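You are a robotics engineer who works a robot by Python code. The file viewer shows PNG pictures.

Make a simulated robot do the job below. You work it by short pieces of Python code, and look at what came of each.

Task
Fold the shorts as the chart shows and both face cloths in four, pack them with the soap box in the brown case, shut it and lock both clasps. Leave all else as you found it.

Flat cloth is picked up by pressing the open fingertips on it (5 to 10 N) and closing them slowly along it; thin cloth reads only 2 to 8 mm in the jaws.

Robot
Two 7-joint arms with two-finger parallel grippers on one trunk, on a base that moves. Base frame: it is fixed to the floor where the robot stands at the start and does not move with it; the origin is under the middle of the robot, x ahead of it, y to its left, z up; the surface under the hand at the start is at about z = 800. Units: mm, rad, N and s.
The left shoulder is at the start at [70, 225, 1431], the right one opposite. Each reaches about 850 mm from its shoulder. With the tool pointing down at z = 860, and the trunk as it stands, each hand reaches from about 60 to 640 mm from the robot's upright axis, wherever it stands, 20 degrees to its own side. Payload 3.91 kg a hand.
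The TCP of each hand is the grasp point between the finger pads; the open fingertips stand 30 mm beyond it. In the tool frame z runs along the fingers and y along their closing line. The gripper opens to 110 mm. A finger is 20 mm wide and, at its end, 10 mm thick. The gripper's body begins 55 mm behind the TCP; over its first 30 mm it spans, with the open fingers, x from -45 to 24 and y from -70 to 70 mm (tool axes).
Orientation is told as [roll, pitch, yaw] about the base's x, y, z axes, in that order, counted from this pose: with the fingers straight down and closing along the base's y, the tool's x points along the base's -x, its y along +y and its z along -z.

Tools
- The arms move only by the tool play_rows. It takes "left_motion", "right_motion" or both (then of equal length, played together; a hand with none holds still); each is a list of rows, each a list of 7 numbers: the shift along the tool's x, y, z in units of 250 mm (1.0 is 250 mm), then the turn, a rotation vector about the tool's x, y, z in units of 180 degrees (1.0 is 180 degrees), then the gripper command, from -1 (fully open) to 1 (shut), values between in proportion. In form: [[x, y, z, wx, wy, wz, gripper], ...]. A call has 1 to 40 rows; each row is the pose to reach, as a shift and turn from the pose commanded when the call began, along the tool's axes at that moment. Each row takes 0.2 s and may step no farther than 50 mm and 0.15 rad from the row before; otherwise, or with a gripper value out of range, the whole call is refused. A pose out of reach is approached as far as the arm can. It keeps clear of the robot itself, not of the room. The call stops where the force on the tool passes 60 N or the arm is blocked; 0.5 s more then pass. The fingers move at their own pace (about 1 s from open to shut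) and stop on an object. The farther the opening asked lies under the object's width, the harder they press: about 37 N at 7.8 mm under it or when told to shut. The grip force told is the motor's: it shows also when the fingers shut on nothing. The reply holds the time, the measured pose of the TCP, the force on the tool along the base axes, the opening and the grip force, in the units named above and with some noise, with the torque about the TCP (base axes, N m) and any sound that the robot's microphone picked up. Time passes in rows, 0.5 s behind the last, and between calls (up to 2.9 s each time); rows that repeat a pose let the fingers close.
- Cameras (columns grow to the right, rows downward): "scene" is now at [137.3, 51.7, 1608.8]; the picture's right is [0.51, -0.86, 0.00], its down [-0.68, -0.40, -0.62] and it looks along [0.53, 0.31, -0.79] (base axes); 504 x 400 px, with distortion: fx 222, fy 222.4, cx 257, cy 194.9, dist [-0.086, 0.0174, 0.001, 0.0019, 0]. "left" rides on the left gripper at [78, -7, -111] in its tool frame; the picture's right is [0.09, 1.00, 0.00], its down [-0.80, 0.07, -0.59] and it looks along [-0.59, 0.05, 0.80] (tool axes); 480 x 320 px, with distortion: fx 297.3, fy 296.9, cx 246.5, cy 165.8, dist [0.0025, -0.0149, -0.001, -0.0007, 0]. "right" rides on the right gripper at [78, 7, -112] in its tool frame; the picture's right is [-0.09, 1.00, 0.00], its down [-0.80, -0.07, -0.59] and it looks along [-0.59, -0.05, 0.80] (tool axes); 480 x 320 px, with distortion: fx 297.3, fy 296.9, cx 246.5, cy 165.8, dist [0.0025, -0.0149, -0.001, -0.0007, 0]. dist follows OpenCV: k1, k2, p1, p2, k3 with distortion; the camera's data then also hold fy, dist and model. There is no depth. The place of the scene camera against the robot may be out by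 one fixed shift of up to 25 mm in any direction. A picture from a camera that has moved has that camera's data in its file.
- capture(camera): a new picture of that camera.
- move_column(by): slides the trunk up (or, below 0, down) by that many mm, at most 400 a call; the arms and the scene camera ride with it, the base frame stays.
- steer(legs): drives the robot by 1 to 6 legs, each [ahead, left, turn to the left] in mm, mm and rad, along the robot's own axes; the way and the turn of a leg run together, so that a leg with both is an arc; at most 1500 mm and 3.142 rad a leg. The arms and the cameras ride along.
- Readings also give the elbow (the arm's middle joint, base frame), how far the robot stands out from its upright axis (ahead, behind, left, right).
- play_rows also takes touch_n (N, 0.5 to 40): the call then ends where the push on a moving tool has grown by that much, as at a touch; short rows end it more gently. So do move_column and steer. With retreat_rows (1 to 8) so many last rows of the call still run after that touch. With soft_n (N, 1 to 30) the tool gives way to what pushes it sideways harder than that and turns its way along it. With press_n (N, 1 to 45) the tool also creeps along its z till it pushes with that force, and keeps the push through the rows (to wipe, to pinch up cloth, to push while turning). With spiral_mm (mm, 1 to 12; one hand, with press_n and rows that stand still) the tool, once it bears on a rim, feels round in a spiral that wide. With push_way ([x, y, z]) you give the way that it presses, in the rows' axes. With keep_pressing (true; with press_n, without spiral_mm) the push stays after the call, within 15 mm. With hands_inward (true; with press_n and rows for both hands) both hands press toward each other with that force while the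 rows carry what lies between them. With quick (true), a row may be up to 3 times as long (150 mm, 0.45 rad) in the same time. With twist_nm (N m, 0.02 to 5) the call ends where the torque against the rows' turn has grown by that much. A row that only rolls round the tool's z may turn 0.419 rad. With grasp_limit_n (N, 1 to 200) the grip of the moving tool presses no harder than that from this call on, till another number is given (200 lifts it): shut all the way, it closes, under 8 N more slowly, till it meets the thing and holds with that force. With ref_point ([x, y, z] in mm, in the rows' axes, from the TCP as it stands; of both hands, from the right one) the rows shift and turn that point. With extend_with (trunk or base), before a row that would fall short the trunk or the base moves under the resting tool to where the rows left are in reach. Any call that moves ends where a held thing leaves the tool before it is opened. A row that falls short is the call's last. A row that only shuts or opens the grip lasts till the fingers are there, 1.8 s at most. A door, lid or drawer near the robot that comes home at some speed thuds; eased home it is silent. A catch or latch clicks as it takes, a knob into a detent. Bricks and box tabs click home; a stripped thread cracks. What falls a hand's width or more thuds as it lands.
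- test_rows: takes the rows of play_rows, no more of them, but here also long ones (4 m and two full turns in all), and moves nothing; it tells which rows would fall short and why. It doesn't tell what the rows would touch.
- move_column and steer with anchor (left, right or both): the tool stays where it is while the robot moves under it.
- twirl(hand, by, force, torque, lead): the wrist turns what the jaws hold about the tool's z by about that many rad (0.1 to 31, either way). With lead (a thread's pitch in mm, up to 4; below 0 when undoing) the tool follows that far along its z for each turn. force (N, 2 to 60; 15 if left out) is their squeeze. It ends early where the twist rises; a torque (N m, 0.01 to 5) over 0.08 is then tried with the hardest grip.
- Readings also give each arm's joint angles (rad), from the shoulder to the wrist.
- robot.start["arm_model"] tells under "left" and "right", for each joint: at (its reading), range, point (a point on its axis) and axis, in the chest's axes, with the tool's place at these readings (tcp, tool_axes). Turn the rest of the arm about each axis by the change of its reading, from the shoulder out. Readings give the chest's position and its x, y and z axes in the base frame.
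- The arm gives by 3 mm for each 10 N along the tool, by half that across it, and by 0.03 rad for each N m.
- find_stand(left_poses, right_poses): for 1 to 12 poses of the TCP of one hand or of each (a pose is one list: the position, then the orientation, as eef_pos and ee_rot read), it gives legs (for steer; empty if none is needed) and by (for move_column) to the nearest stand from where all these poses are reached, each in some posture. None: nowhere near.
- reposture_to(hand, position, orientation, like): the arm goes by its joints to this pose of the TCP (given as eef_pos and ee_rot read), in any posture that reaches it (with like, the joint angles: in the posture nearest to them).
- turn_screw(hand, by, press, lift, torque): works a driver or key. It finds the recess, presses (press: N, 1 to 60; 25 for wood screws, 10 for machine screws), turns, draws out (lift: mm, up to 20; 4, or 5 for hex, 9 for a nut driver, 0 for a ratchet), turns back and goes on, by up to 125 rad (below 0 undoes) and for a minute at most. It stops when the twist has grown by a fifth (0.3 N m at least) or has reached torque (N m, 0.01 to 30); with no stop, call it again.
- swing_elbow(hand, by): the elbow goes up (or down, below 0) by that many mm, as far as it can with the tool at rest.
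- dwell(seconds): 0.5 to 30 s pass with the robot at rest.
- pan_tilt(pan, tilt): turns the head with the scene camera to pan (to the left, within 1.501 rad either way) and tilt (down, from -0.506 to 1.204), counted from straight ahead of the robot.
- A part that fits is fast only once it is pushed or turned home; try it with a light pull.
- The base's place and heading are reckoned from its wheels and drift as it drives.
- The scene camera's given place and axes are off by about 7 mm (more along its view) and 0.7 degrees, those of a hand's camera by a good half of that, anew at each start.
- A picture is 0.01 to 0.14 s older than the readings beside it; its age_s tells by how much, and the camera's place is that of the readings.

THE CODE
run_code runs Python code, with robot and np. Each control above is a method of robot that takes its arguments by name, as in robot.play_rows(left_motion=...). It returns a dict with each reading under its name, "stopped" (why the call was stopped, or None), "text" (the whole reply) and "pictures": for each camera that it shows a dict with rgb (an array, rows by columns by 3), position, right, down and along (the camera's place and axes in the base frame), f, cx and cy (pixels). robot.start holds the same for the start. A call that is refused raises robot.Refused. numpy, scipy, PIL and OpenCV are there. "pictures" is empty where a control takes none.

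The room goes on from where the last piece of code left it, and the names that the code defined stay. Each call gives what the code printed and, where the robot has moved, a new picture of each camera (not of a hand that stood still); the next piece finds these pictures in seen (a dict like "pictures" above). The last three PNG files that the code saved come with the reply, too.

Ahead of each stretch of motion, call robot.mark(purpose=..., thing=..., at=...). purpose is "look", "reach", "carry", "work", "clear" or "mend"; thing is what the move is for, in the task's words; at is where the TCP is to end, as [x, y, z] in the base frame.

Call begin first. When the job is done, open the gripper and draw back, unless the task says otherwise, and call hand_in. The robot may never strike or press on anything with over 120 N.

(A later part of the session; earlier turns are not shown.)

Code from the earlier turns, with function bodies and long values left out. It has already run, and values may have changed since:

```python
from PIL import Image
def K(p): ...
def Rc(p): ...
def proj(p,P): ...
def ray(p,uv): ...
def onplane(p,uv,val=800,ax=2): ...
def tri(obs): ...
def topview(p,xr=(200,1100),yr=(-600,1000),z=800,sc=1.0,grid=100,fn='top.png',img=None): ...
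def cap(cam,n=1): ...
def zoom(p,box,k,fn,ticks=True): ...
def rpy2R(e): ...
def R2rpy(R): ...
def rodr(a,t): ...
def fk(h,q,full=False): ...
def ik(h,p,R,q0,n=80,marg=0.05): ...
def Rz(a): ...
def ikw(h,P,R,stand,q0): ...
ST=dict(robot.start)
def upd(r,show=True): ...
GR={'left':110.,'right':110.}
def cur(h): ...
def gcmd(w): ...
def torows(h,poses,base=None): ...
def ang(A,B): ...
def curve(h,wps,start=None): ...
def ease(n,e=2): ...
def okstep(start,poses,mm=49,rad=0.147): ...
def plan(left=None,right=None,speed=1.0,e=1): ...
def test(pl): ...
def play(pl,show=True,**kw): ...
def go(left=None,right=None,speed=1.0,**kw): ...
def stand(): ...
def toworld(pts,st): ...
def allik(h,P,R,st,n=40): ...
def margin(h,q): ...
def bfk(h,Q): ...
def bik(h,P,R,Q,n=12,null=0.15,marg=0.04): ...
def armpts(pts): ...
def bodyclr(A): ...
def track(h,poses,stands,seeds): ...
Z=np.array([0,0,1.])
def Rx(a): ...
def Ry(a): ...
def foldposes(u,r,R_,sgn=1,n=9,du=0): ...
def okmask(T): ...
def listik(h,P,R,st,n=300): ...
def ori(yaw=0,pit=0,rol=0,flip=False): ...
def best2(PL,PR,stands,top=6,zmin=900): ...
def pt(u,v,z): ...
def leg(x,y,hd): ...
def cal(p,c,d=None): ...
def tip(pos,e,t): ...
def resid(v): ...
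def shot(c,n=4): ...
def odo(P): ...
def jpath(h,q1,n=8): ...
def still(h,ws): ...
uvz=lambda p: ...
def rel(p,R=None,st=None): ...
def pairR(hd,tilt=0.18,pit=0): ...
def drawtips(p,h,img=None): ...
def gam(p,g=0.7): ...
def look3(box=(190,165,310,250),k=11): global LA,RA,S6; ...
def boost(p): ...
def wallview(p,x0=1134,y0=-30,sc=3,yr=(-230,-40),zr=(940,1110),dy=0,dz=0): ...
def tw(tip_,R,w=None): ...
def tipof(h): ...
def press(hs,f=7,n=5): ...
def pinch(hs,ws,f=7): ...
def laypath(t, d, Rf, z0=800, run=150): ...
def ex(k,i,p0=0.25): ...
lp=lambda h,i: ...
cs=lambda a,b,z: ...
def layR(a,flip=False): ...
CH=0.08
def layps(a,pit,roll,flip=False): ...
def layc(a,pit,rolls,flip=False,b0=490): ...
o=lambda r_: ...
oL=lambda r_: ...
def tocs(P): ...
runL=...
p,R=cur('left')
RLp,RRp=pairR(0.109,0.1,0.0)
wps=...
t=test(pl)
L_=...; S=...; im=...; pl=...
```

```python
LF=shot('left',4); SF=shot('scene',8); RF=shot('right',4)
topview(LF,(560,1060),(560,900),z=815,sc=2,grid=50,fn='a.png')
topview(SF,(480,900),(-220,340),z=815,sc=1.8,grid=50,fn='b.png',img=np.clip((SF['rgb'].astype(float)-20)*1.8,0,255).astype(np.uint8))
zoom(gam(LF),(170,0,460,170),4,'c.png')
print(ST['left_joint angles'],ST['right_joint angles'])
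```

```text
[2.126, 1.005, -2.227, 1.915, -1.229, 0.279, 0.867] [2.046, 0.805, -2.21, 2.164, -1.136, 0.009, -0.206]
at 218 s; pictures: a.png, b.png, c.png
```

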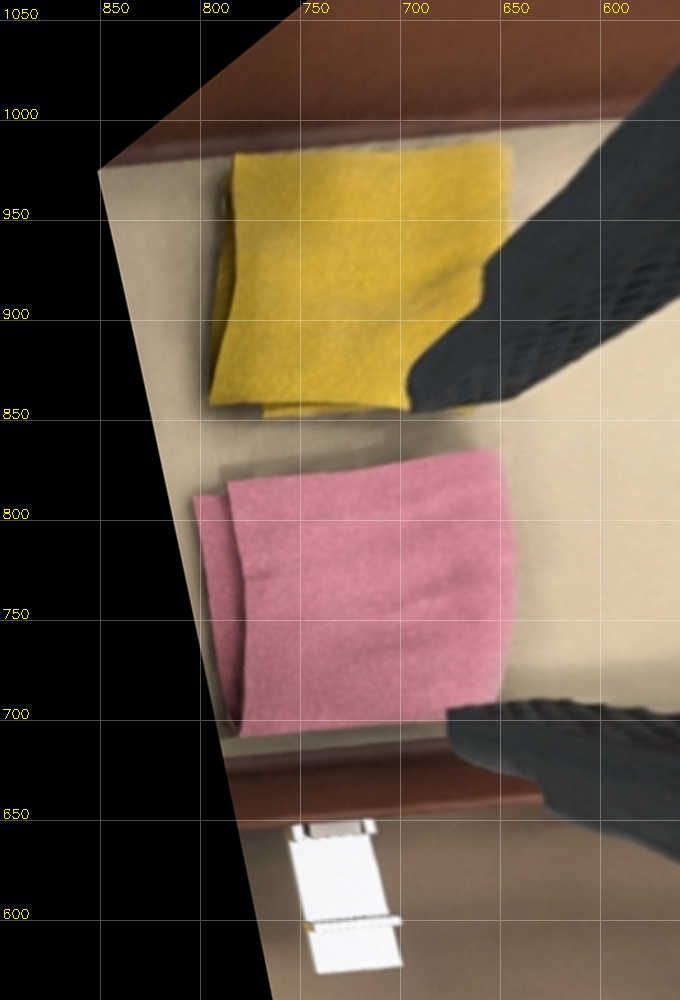

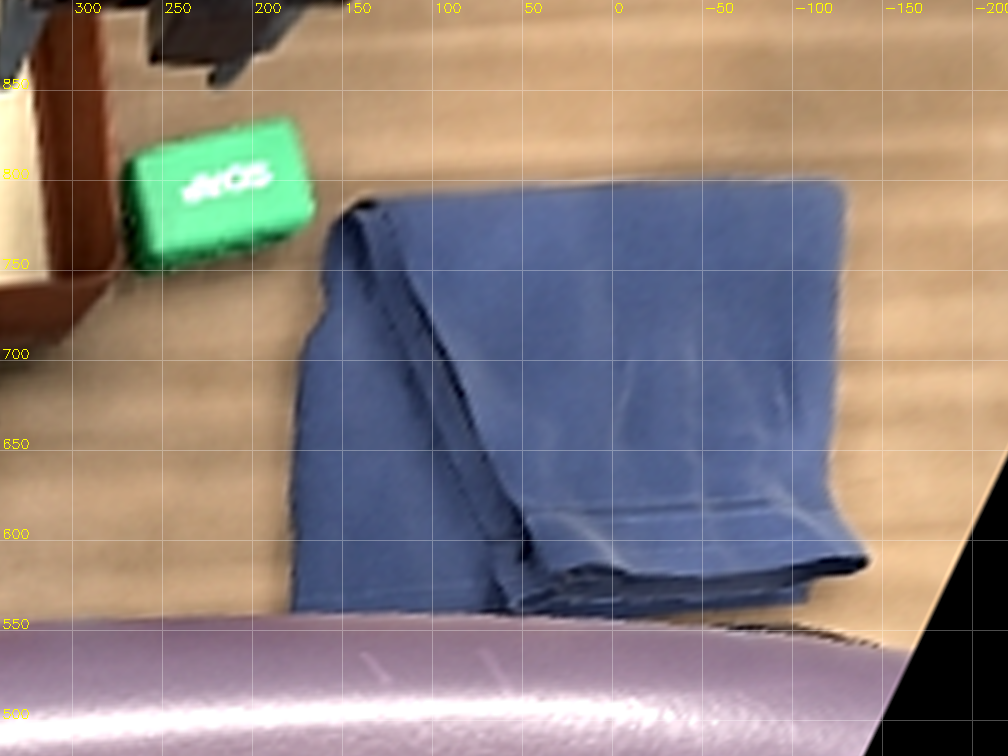

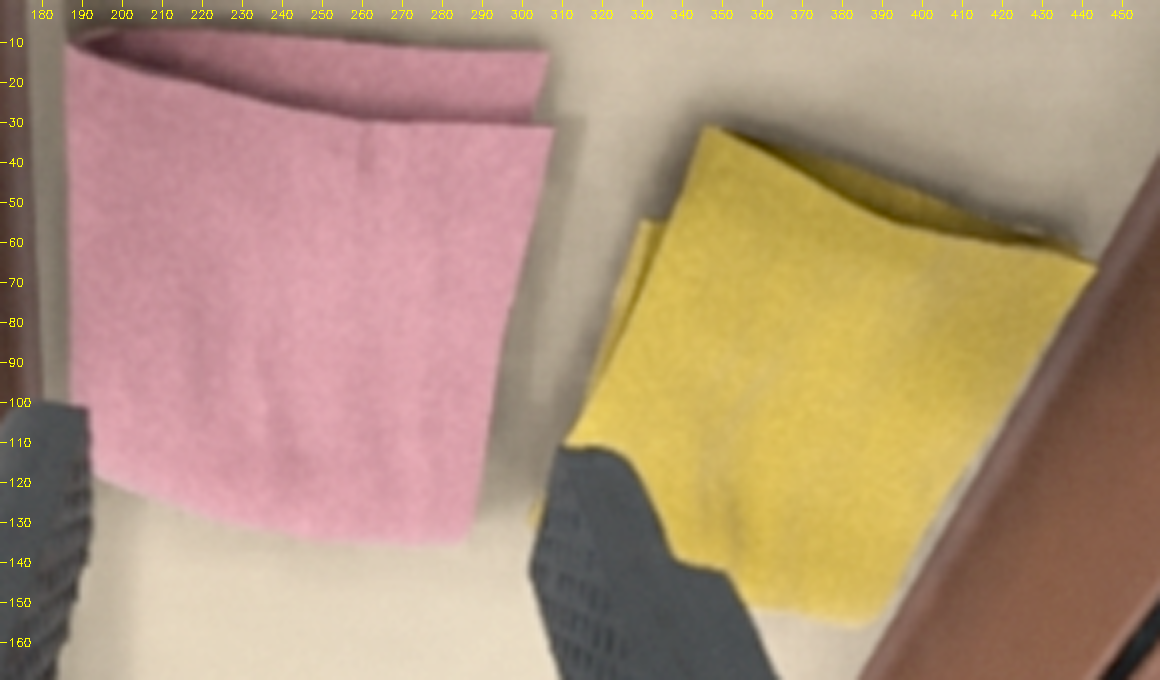

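```python
def pair(c,hd,half,tilt,pit,w=None):
    v=np.array([-np.sin(hd),np.cos(hd),0]); Rl,Rr=pairR(hd,tilt,pit); c=np.array(c,float)
    return tw(c+v*half,Rl,w),tw(c-v*half,Rr,w)
for tilt in (0.05,0.12):
    seq=[pair((770,5,880),0.04,82,tilt,0.15),pair((770,5,806),0.04,82,tilt,0.15),pair((748,5,806),0.04,82,tilt,0.35),pair((720,5,900),0.04,82,tilt,0.2),pair((700,5,1000),0.04,82,tilt,0.1),pair((700,5,1140),0.04,82,tilt,0.0)]
    PL=[s[0] for s in seq]; PR=[s[1] for s in seq]
    print('pick tilt',tilt)
    res=best2(PL,PR,np.array([(x,-15,0.06,z) for x in (240,280,320,350) for z in (1291,1350,1400)]),top=8)
seq=[pair(cs(a,157,z),CH,82,0.1,pt) for a,z,pt in((20,1150,0),(20,1030,0.05),(70,970,0.1),(140,900,0.15),(215,825,0.15),(275,830,-0.2))]
PL=[s[0] for s in seq]; PR=[s[1] for s in seq]
print('lay')
res=best2(PL,PR,np.array([(x,430,0.08,z) for x in (300,330,355) for z in (1250,1291,1350)]),top=8)
```

```text
pick tilt 0.05
   [350.0, -15.0, 0.06, 1291.0] sc 53 d 173 c 126 m 0.18 [ 1.6  0.4 -2.   1.7 -1.2  0.1  1.2] [ 1.6  0.4 -2.   1.7 -1.2  0.1  1.3]
   [350.0, -15.0, 0.06, 1350.0] sc 52 d 172 c 116 m 0.17 [ 1.4  0.4 -2.   1.5 -1.1  0.   1.1] [ 1.5  0.4 -2.1  1.6 -1.   0.1  1.2]
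   [350.0, -15.0, 0.06, 1400.0] sc 48 d 168 c 101 m 0.19 [ 1.4  0.3 -2.1  1.4 -1.   0.1  1.1] [ 1.4  0.3 -2.1  1.4 -1.   0.1  1.1]
   [320.0, -15.0, 0.06, 1350.0] sc 47 d 167 c 106 m 0.16 [ 1.4  0.4 -1.9  1.4 -1.2  0.   1. ] [ 1.4  0.4 -1.9  1.4 -1.2  0.   1. ]
   [320.0, -15.0, 0.06, 1291.0] sc 45 d 165 c 117 m 0.18 [ 1.6  0.4 -2.   1.5 -1.2  0.2  1.1] [ 1.6  0.4 -2.   1.6 -1.2  0.2  1.2]
   [320.0, -15.0, 0.06, 1400.0] sc 41 d 165 c 87 m 0.14 [ 1.4  0.3 -2.1  1.3 -1.   0.1  1.1] [ 1.1  0.4 -1.7  1.2 -1.2 -0.1  0.9]
   [280.0, -15.0, 0.06, 1291.0] sc 30 d 150 c 103 m 0.17 [ 1.6  0.3 -2.   1.3 -1.2  0.3  1. ] [ 1.6  0.3 -2.   1.4 -1.2  0.2  1.1]
   [280.0, -15.0, 0.06, 1350.0] sc 27 d 147 c 83 m 0.15 [ 1.4  0.3 -1.9  1.2 -1.2  0.1  0.9] [ 1.4  0.3 -1.9  1.2 -1.2  0.1  0.9]
pick tilt 0.12
   [350.0, -15.0, 0.06, 1291.0] sc 61 d 187 c 132 m 0.20 [ 1.7  0.4 -2.1  1.7 -1.   0.2  1.2] [ 1.7  0.5 -2.1  1.7 -1.   0.2  1.3]
   [350.0, -15.0, 0.06, 1350.0] sc 61 d 187 c 122 m 0.20 [ 1.5  0.4 -2.1  1.6 -1.   0.1  1.2] [ 1.5  0.4 -2.1  1.6 -1.   0.1  1.2]
   [320.0, -15.0, 0.06, 1350.0] sc 61 d 187 c 112 m 0.20 [ 1.5  0.4 -2.1  1.4 -1.   0.2  1.1] [ 1.5  0.4 -2.1  1.5 -1.   0.2  1.1]
   [350.0, -15.0, 0.06, 1400.0] sc 60 d 187 c 109 m 0.20 [ 1.4  0.4 -2.1  1.4 -0.9  0.1  1.1] [ 1.4  0.4 -2.1  1.5 -0.9  0.1  1.1]
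   [320.0, -15.0, 0.06, 1291.0] sc 60 d 187 c 124 m 0.20 [ 1.7  0.4 -2.1  1.6 -1.   0.3  1.2] [ 1.7  0.4 -2.1  1.6 -1.   0.2  1.2]
   [280.0, -15.0, 0.06, 1291.0] sc 59 d 187 c 110 m 0.20 [ 1.6  0.3 -2.1  1.4 -1.   0.3  1.1] [ 1.6  0.4 -2.1  1.4 -1.   0.3  1.1]
   [320.0, -15.0, 0.06, 1400.0] sc 51 d 187 c 96 m 0.20 [ 1.4  0.3 -2.1  1.3 -0.9  0.2  1. ] [ 1.4  0.3 -2.1  1.3 -0.9  0.1  1.1]
   [280.0, -15.0, 0.06, 1350.0] sc 49 d 182 c 94 m 0.20 [ 1.5  0.3 -2.1  1.3 -1.   0.3  1. ] [ 1.5  0.3 -2.1  1.3 -1.   0.3  1. ]
lay
   [355.0, 430.0, 0.08, 1250.0] sc 56 d 176 c 107 m 0.25 [ 2.6  0.6 -2.   2.1 -1.2  0.8  1.6] [ 2.6  0.6 -2.   2.1 -1.1  0.8  1.6]
   [355.0, 430.0, 0.08, 1291.0] sc 55 d 175 c 102 m 0.24 [ 2.5  0.6 -2.   2.2 -1.1  0.7  1.6] [ 2.4  0.6 -2.   2.2 -1.1  0.7  1.6]
   [330.0, 430.0, 0.08, 1250.0] sc 44 d 164 c 96 m 0.19 [ 2.5  0.6 -2.   2.1 -1.2  0.8  1.5] [ 2.5  0.5 -2.   2.  -1.1  0.8  1.5]
   [355.0, 430.0, 0.08, 1350.0] sc 41 d 166 c 86 m 0.20 [ 2.3  0.6 -2.   2.2 -1.1  0.5  1.6] [ 2.3  0.6 -2.   2.2 -1.1  0.5  1.6]
   [330.0, 430.0, 0.08, 1291.0] sc 39 d 159 c 88 m 0.16 [ 2.4  0.6 -2.   2.1 -1.1  0.7  1.5] [ 2.4  0.5 -2.   2.1 -1.1  0.7  1.6]
   [300.0, 430.0, 0.08, 1250.0] sc 12 d 137 c 74 m 0.04 [ 2.5  0.5 -2.1  1.9 -1.1  0.8  1.4] [ 2.5  0.5 -2.1  1.9 -1.1  0.8  1.4]
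at 218 s; pictures: none, as the robot has not moved
```

```python
robot.mark(purpose="reach",thing="shorts",at=[770,5,836])
lg=leg(345,-22,0.07); print(lg)
upd(robot.steer(legs=[lg]))
S=shot('scene',8); SG=S
topview(S,(480,900),(-220,340),z=815,sc=1.8,grid=50,fn='b.png',img=np.clip((S['rgb'].astype(float)-20)*1.8,0,255).astype(np.uint8))
zoom(S,(0,0,504,400),2,'a.png')
```

```text
[-32.022732870402756, -493.34369603216606, -0.03899999999999999]
t 221.9 stopped: None | base [345.6, -22.3, 0.074] chest z 1291.0
   left [778.0, 287.9, 1041.3] [-0.003, -0.103, -1.491] F [1.1, 0.7, -1.1] w 58.9 0.0 elb [534.0, 466.0, 1372.0]
   right [768.2, -180.8, 1004.5] [0.0, 0.103, 3.129] F [-0.4, -0.2, 1.5] w 80.2 0.0 elb [647.0, -428.0, 1381.0]
   > stops so far: 1
at 222 s; pictures: scene, right, left, b.png, a.png
```

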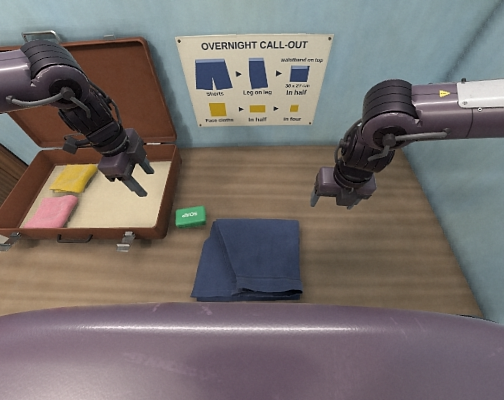

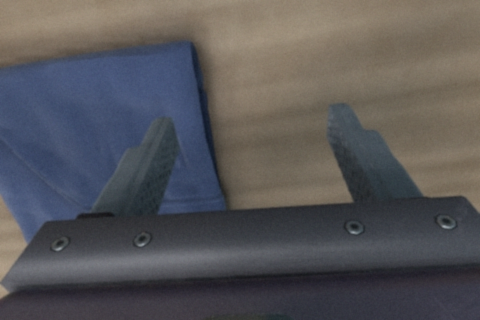

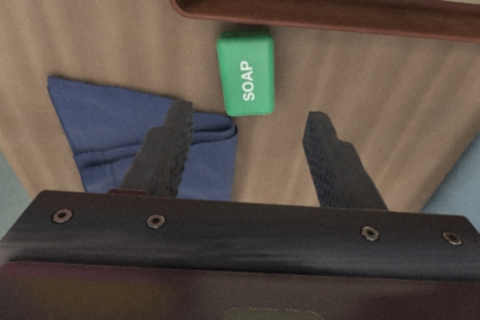

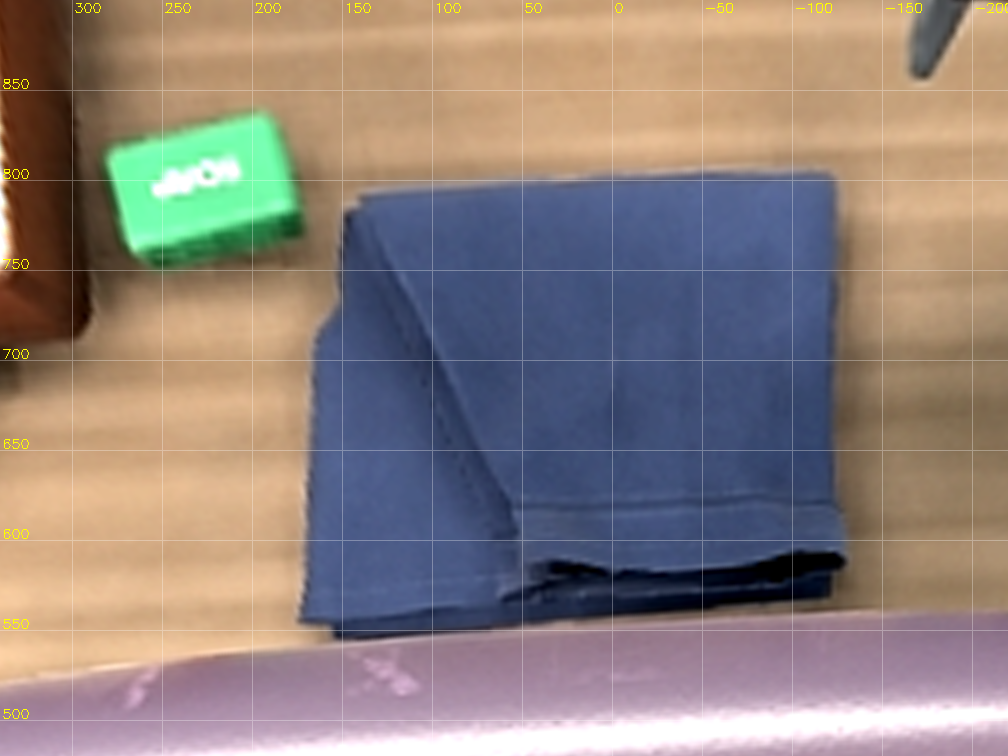

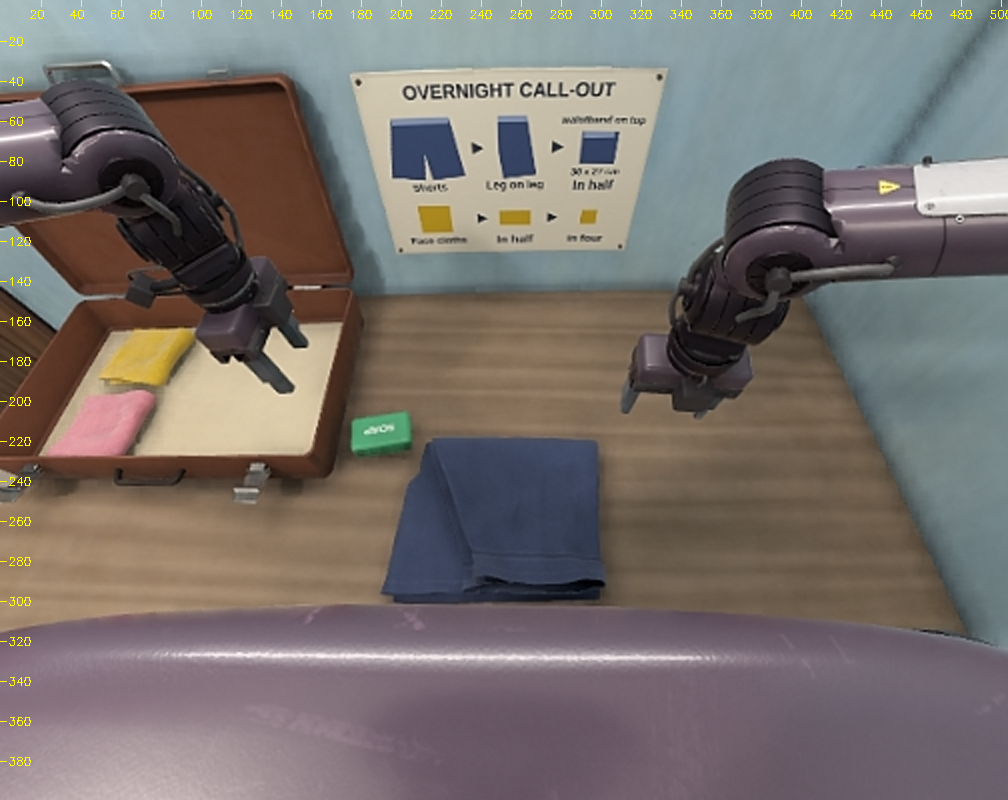

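```python
LG=shot('left',5); RG=shot('right',5)
print(LG['position'],RG['position'])
topview(LG,(520,860),(-160,300),z=815,sc=2.2,grid=50,fn='a.png',img=gam(LG))
topview(RG,(520,860),(-160,300),z=815,sc=2.2,grid=50,fn='b.png',img=gam(RG))
zoom(gam(LG),(150,90,260,200),9,'c.png')
```

```text
[ 761.38203546  372.5199295  1142.58937433] [ 834.14381287 -188.09479402 1121.46685964]
at 222 s; pictures: a.png, b.png, c.png
```

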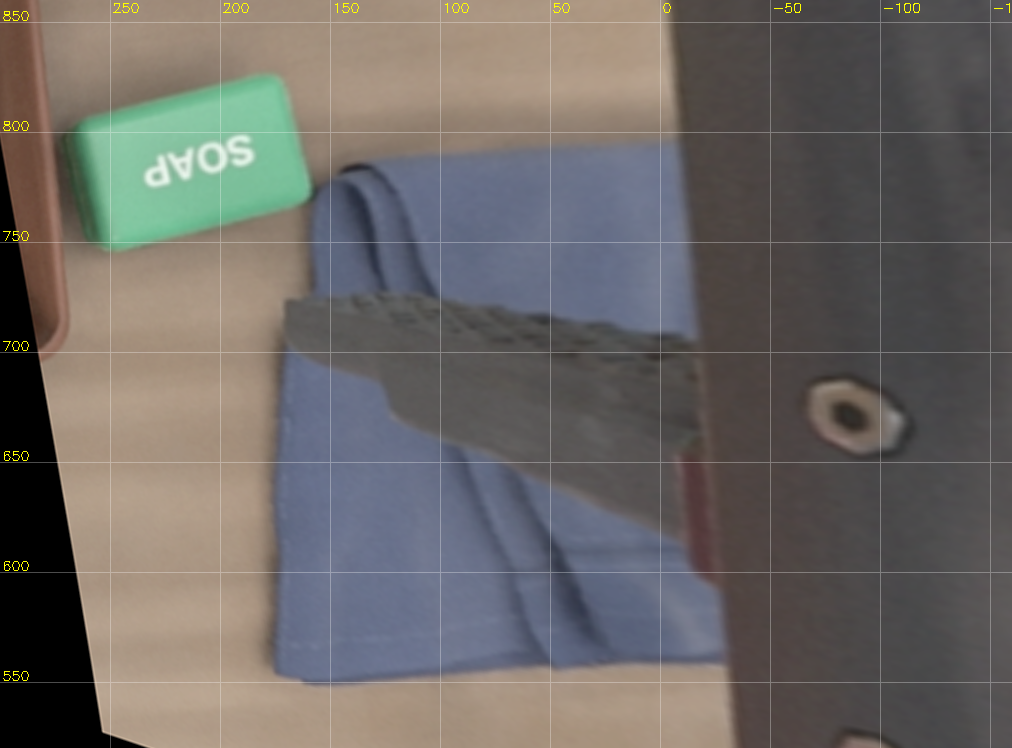

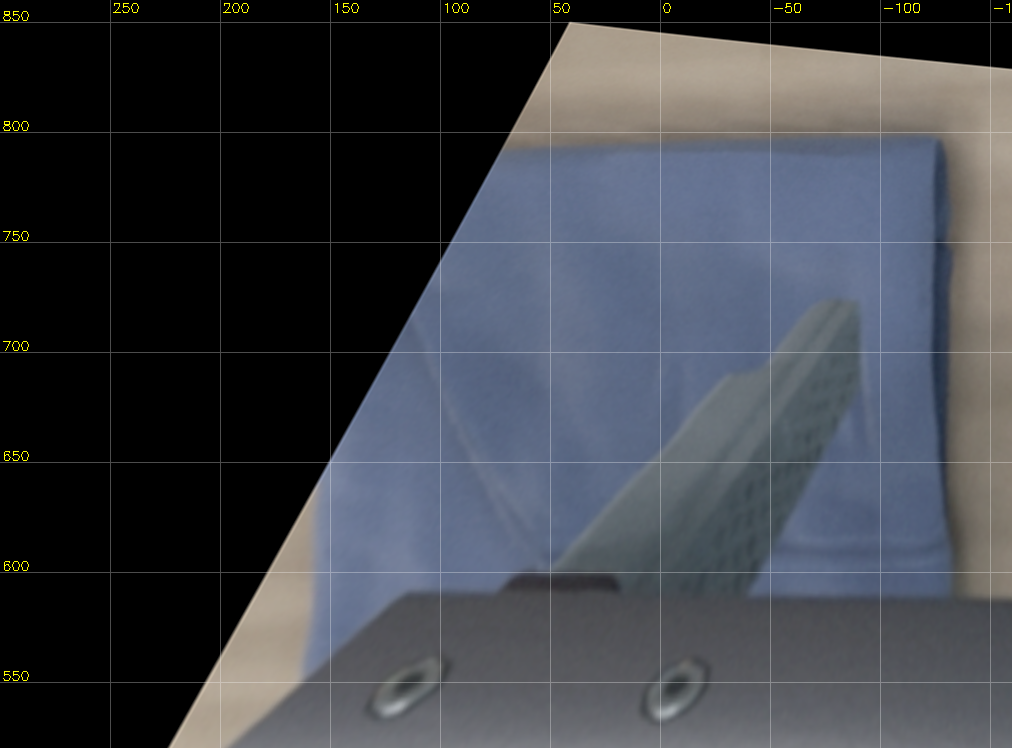

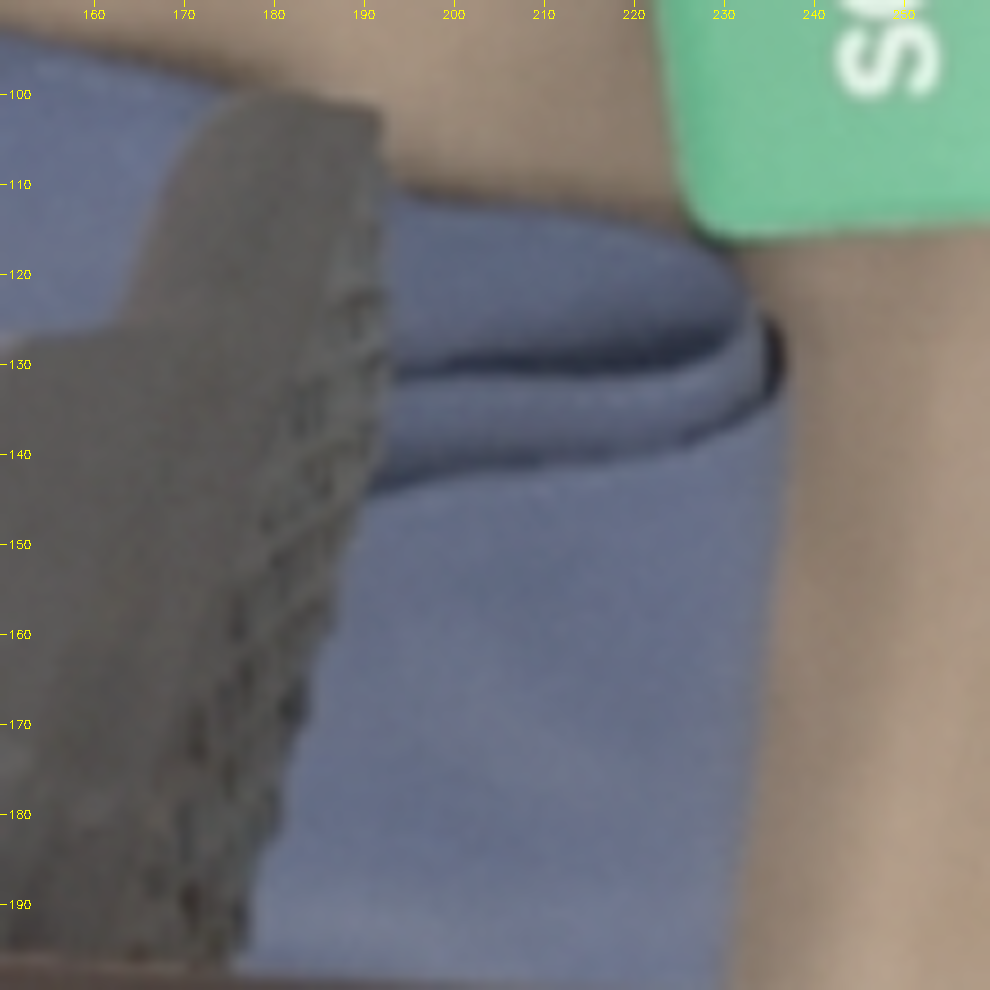

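```python
HD=0.035; U=np.array([np.cos(HD),np.sin(HD),0]); TL=0.07
NOSE={'left':np.array([791.5,80,0.]),'right':np.array([797,-76,0.])}
def scoop(h,w,th,zI,d=58):
    R=pairR(HD,TL,th)[0 if h=='left' else 1]
    n=-U*np.cos(th)+Z*np.sin(th)
    I=NOSE[h]-U*d+Z*zI
    return tw(I-n*w/2,R,w)
th0=np.arcsin(12.5/76)
wl=[tw((775,170,930),pairR(HD,0.09,0.08)[0],66),scoop('left',66,th0,862)]
wr=[tw((772,-140,920),ori(np.pi*0.68,0,0),66),scoop('right',66,th0,862)]
wr[0]=(wr[0][0],Ry(0.12)@wr[0][1],66)
pl=plan(left=wl,right=wr,speed=0.8); t=test(pl)
if 'every row is in reach' in t['text']:
    robot.mark(purpose="reach",thing="shorts",at=list(map(float,scoop('left',66,th0,813)[0].round())))
    play(pl)
    LH=shot('left',4); RH=shot('right',4)
    zoom(gam(LH),(0,0,480,220),2,'a.png'); zoom(gam(RH),(0,0,480,220),2,'b.png')
    A=topview(LH,(680,840),(-20,180),z=815,sc=2.5,grid=20,fn='c1.png',img=gam(LH)); B=topview(RH,(680,840),(-160,40),z=815,sc=2.5,grid=20,fn='c2.png',img=gam(RH))
    Image.fromarray(np.hstack([np.array(Image.open('c1.png')),np.array(Image.open('c2.png'))])).save('c.png')
```

```text
test(13 rows): every row is in reach
t 225.6 stopped: None | base [345.6, -22.4, 0.074] chest z 1290.3
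   left [772.1, 82.2, 885.7] [-0.164, -0.072, -1.522] F [0.3, 1.9, -0.1] w 65.8 0.0 elb [681.0, 313.0, 1298.0]
   right [777.9, -77.6, 886.2] [0.164, -0.073, 1.599] F [-0.6, -1.1, 1.5] w 65.3 0.1 elb [717.0, -332.0, 1278.0]
   > left joints allow a turn about the tool's z of: [4.363, -1.92]
   > right joints allow a turn about the tool's z of: [1.92, -4.538]
   > stops so far: 1
at 226 s; pictures: scene, right, left, c1.png, c2.png, c.png
```

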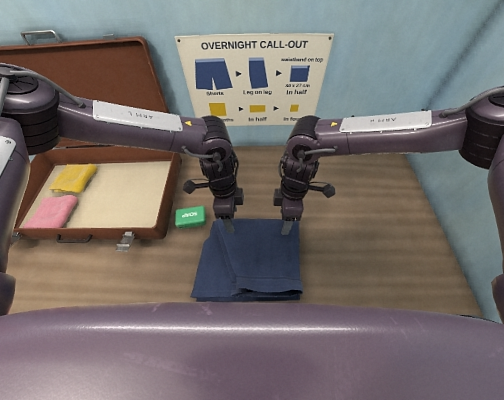

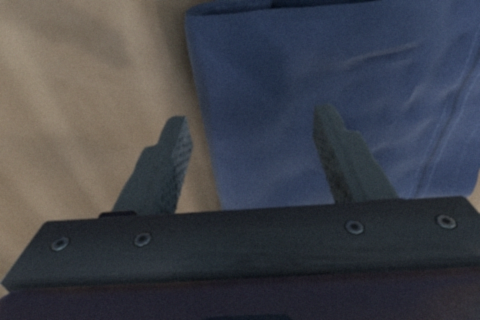

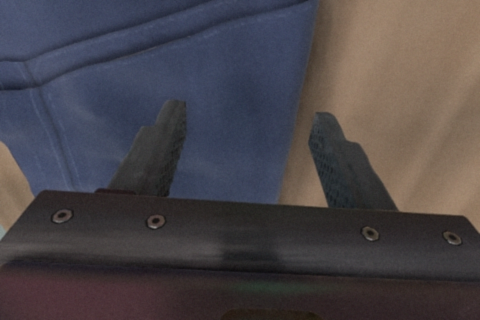

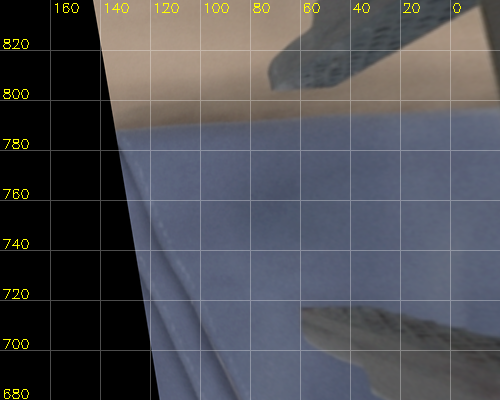

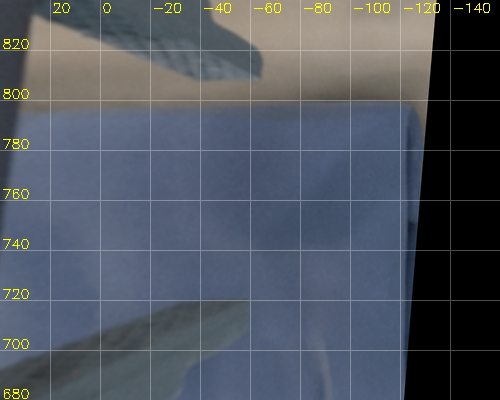

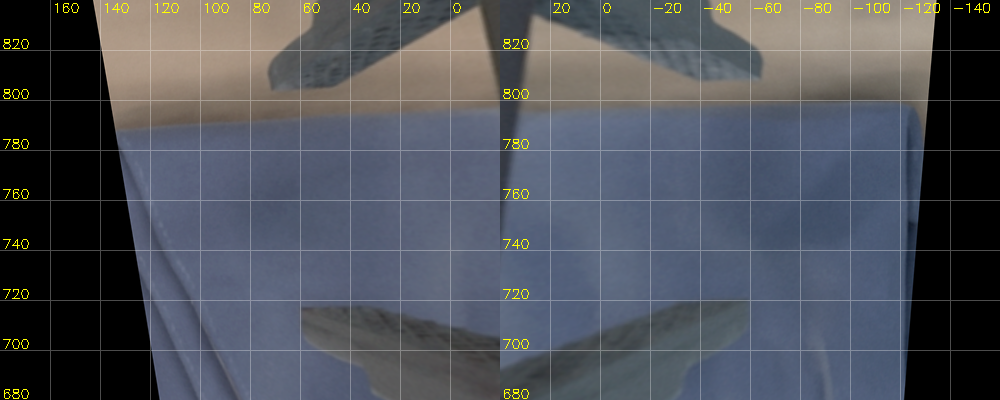

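```python
NOSE={'left':np.array([792.5,80,0.]),'right':np.array([798.5,-76,0.])}
go(left=[scoop('left',66,th0,817)],right=[scoop('right',66,th0,817)],speed=0.4,show=False)
press(['left','right'],8,6)
def fing(h):
    p,R=cur(h); w=ST[h+'_width']; n=R[:,1]*(1 if R[0,1]<0 else -1); c=p+30*R[:,2]
    return 'inner',(c+n*w/2).round(1),'outer',(c-n*(w/2+10)).round(1)
for h in('left','right'): print(h,fing(h),ST[h+'_moment'])
LH=shot('left',4); RH=shot('right',4)
zoom(gam(LH),(100,0,400,220),3,'a.png'); zoom(gam(RH),(100,0,400,220),3,'b.png')
```

```text
t 228.3 stopped: None | base [345.6, -22.4, 0.074] chest z 1290.4
   left [770.1, 81.5, 837.0] [-0.159, -0.072, -1.522] F [-0.1, 1.9, 9.2] w 65.3 0.2 elb [684.0, 301.0, 1266.0]
   right [776.8, -78.6, 836.5] [0.155, -0.063, 1.59] F [-0.4, -0.8, 7.5] w 65.1 0.1 elb [718.0, -319.0, 1248.0]
   > left joints allow a turn about the tool's z of: [4.363, -2.094]
   > right joints allow a turn about the tool's z of: [2.094, -4.363]
   > stops so far: 1
left ('inner', array([733.2,  77.9, 812.6]), 'outer', array([807.5,  80.7, 800.7])) [0.16, 0.01, 0.13]
right ('inner', array([740. , -77.8, 811.9]), 'outer', array([814.2, -75.6, 800.4])) [-0.28, -0.42, 0.13]
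at 229 s; pictures: scene, right, left, a.png, b.png
```

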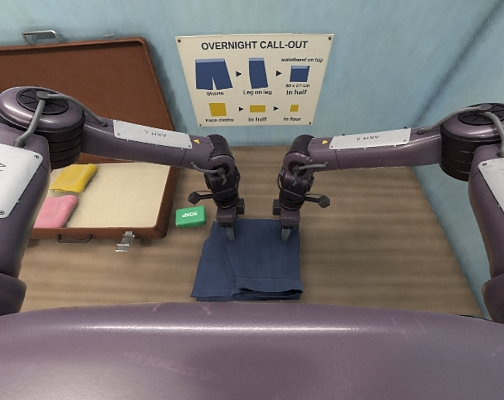

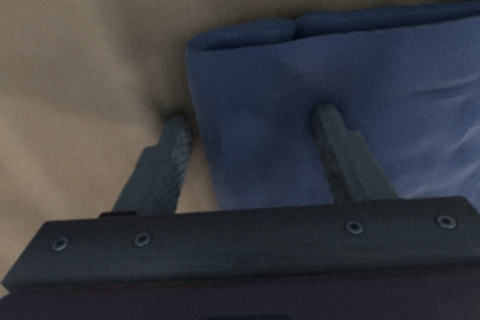

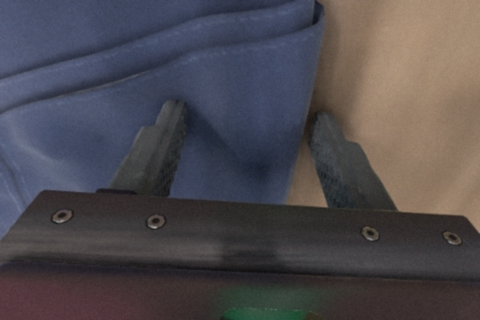

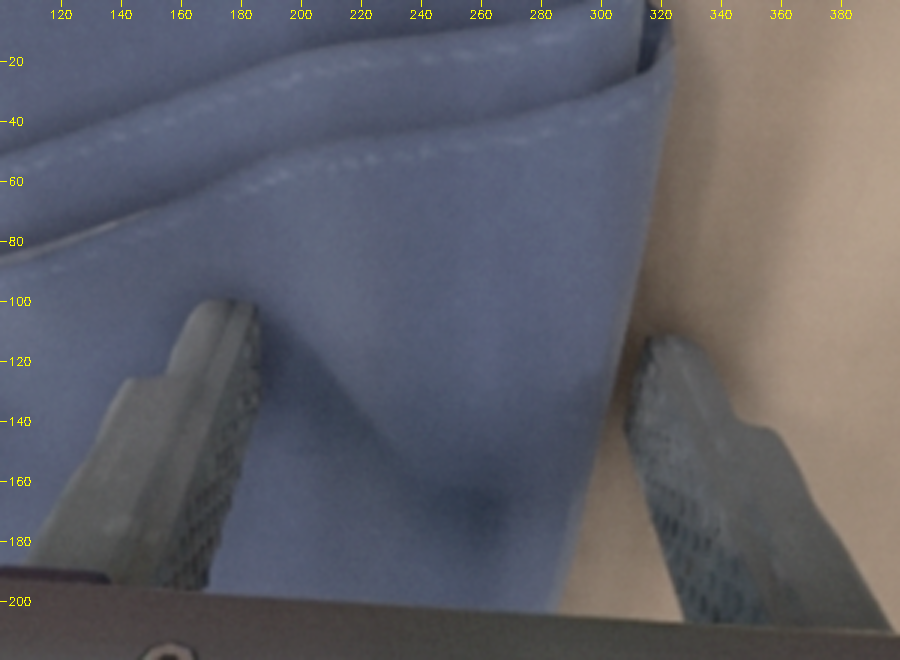

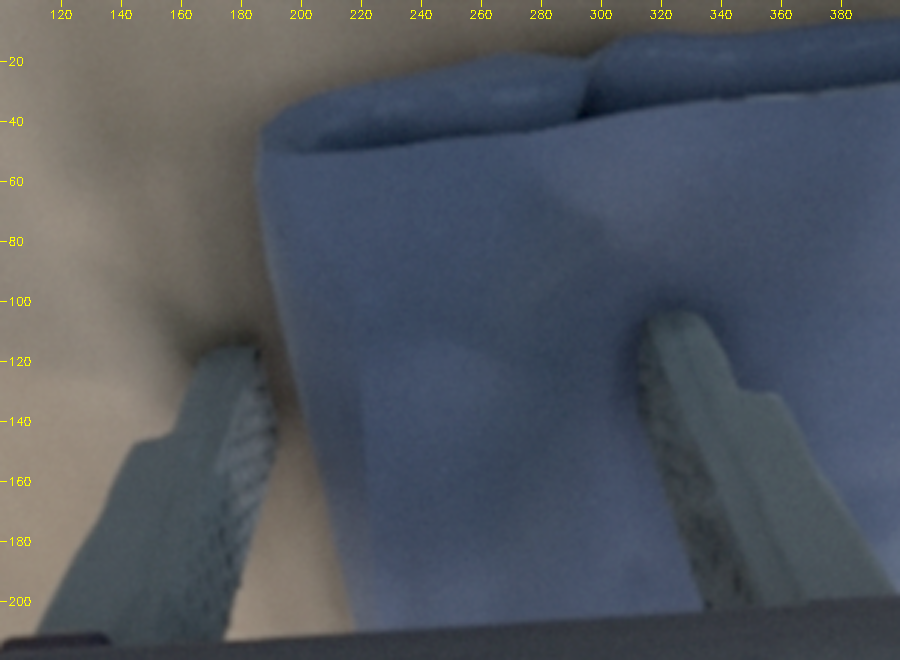

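```python
thw=lambda w:min(0.38,np.arcsin(12.5/(w+10)))
def sweep(ws,gs,w0):
    rows={h+'_motion':torows(h,[scoop(h,w,thw(w),813)[:2]+(g,) for w,g in zip(ws,gs)],base=scoop(h,w0,thw(w0),813)[:2]) for h in('left','right')}
    r=upd(robot.play_rows(**rows,press_n=8))
    GR['left']=GR['right']=gs[-1]
    for h in('left','right'): print(h,fing(h))
    return r
robot.mark(purpose="work",thing="shorts",at=[752,80,837])
ws=[66,62,58,54,50,46,42,38]; gs=[62,58,54,50,46,42,38,38]
sweep(ws,gs,66)
LH=shot('left',3); RH=shot('right',3)
zoom(gam(LH),(100,0,400,220),3,'a.png'); zoom(gam(RH),(100,0,400,220),3,'b.png')
```

```text
t 230.8 stopped: None | base [345.7, -22.4, 0.074] chest z 1290.4
   left [763.8, 80.5, 836.8] [-0.246, -0.065, -1.517] F [6.3, 1.3, 7.1] w 38.4 2.2 elb [686.0, 295.0, 1262.0]
   right [769.4, -78.2, 836.6] [0.248, -0.061, 1.583] F [7.4, 0.9, 7.1] w 38.7 3.2 elb [719.0, -313.0, 1245.0]
   > left joints allow a turn about the tool's z of: [4.363, -2.094]
   > right joints allow a turn about the tool's z of: [1.92, -4.363]
   > stops so far: 1
left ('inner', array([738. ,  77.5, 812.4]), 'outer', array([784.9,  79.3, 800.7]))
right ('inner', array([743.3, -77. , 812.3]), 'outer', array([790.5, -75.7, 800.4]))
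at 231 s; pictures: scene, right, left, a.png, b.png
```

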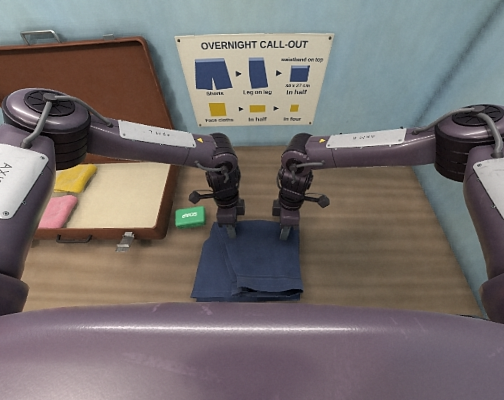

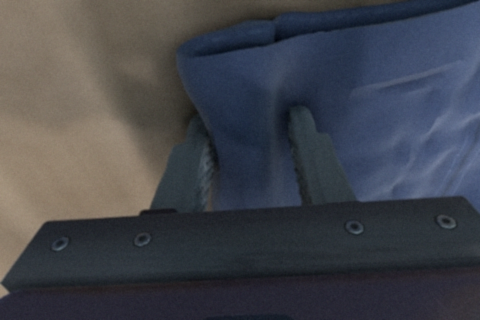

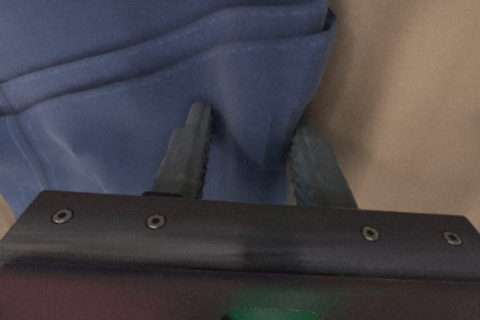

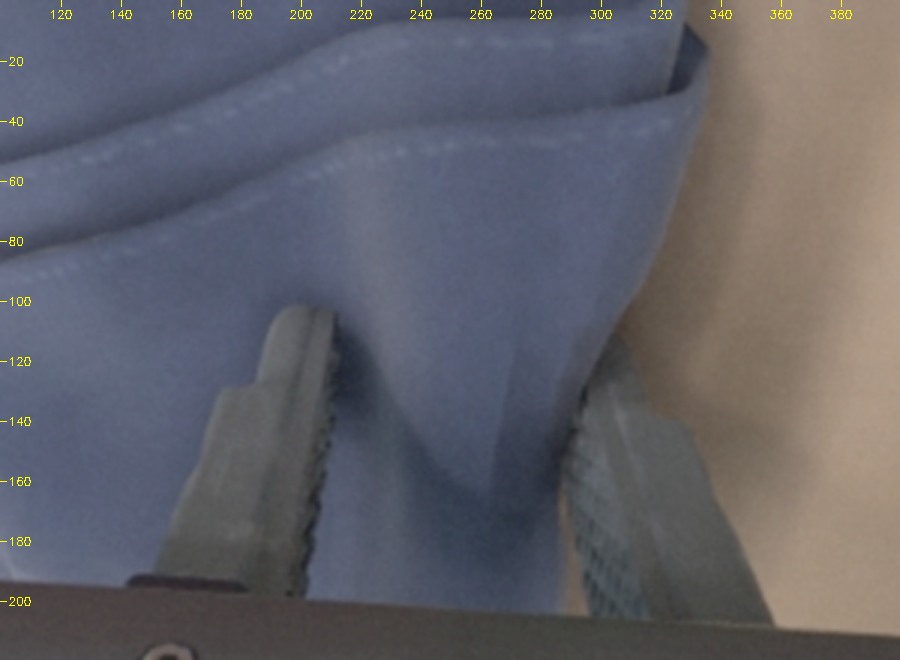

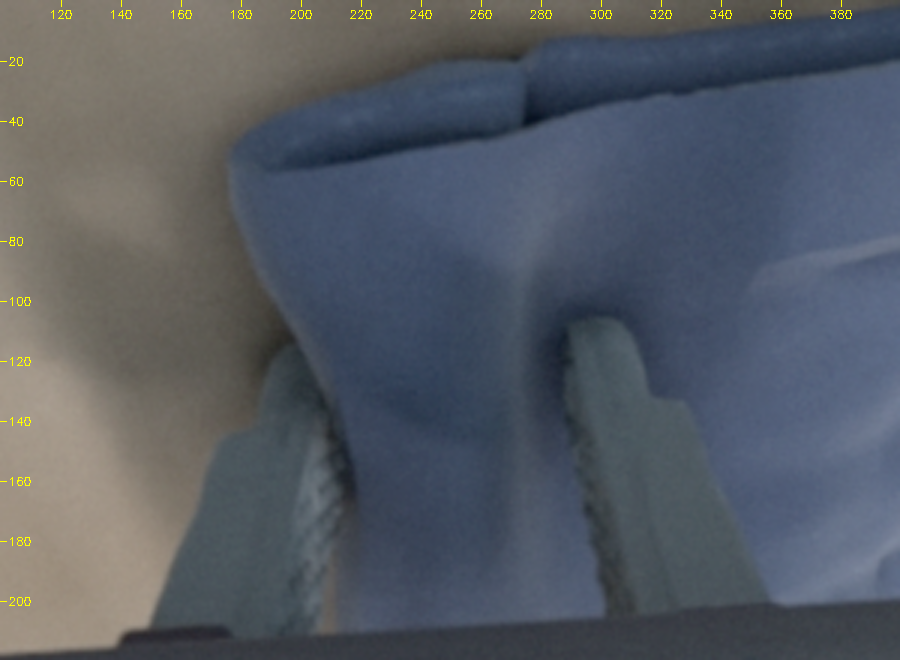

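```python
ws=[38,34,30,26,22,18,15,14,14]; gs=[34,30,26,22,18,12,0,0,0]
sweep(ws,gs,38)
LH=shot('left',3); RH=shot('right',3)
zoom(gam(LH),(100,0,400,220),3,'a.png'); zoom(gam(RH),(100,0,400,220),3,'b.png')
```

```text
t 231.9 stopped: stopped in row 1 (left hand): the held thing left the tool; the commanded pose is now the measured one | base [345.4, -22.4, 0.074] chest z 1290.1
   left [761.1, 80.1, 837.0] [-0.253, -0.065, -1.517] F [0.7, 0.1, 0.0] w 33.8 1.3 elb [686.0, 294.0, 1262.0]
   right [765.7, -78.1, 836.7] [0.26, -0.059, 1.583] F [-0.3, 0.5, 1.9] w 33.3 2.0 elb [719.0, -313.0, 1244.0]
   > left joints allow a turn about the tool's z of: [4.363, -2.094]
   > right joints allow a turn about the tool's z of: [1.92, -4.363]
   > stops so far: 1
   > stopped in row 1 (left hand): the held thing left the tool; the commanded pose is now the measured one
left ('inner', array([737.3,  77.2, 812.2]), 'outer', array([779.7,  78.8, 801.3]))
right ('inner', array([741.9, -76.9, 812. ]), 'outer', array([783.7, -75.8, 800.9]))
at 232 s; pictures: scene, right, left, a.png, b.png
```

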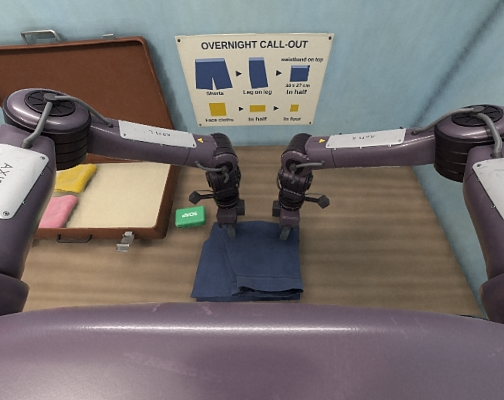

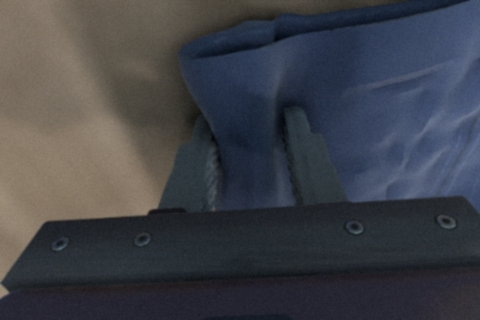

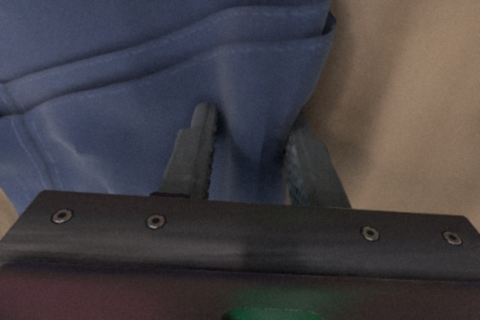

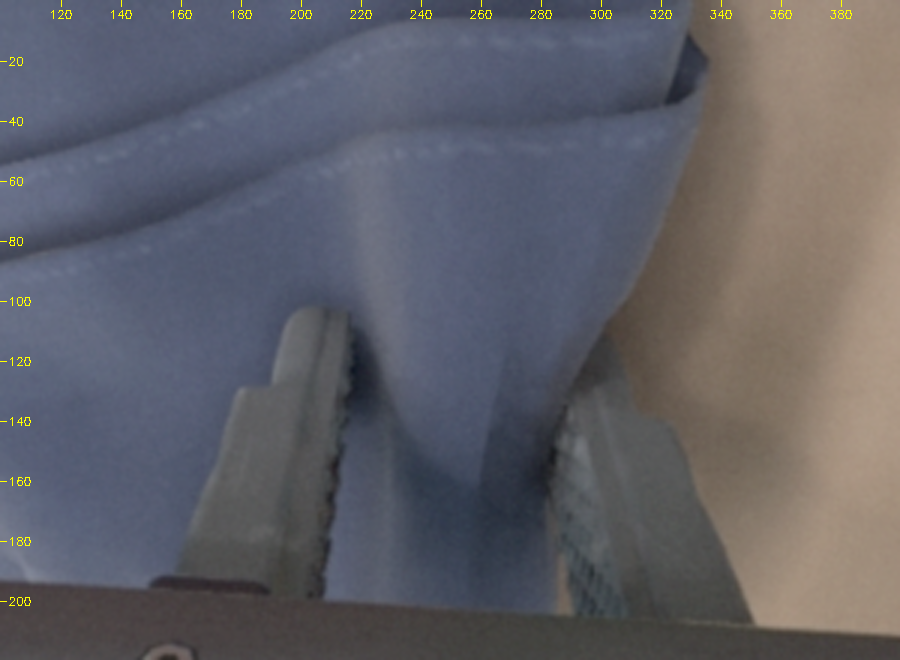

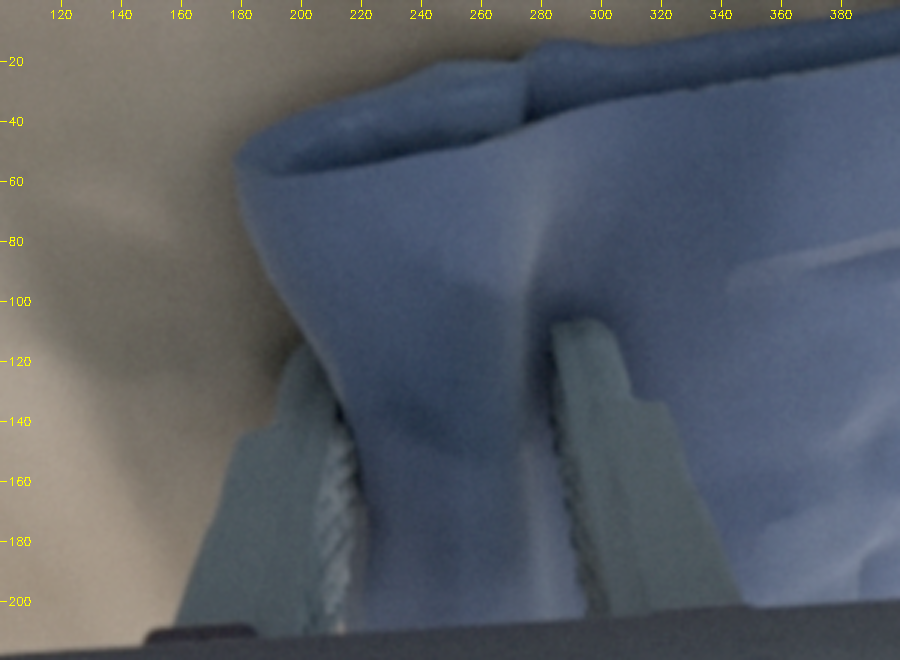

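```python
ws=[34,34,34,30,26,22,18,15,14,14]; gs=[34,34,30,26,22,18,12,0,0,0]
sweep(ws,gs,34)
LH=shot('left',3); RH=shot('right',3)
zoom(gam(LH),(100,0,400,220),3,'a.png'); zoom(gam(RH),(100,0,400,220),3,'b.png')
```

```text
t 234.7 stopped: None | base [345.6, -22.4, 0.074] chest z 1290.3
   left [754.2, 79.3, 837.5] [-0.351, -0.068, -1.508] F [3.6, 0.8, 8.1] w 13.1 35.9 elb [688.0, 285.0, 1256.0]
   right [759.8, -77.0, 837.7] [0.351, -0.065, 1.576] F [1.3, 2.5, 6.7] w 13.8 31.9 elb [721.0, -305.0, 1240.0]
   > left joints allow a turn about the tool's z of: [4.363, -2.094]
   > right joints allow a turn about the tool's z of: [1.92, -4.363]
   > stops so far: 1
left ('inner', array([737.9,  76.5, 811.6]), 'outer', array([759.6,  77.3, 803.7]))
right ('inner', array([743. , -75.4, 812. ]), 'outer', array([765.3, -74.8, 803.8]))
at 235 s; pictures: scene, right, left, a.png, b.png
```

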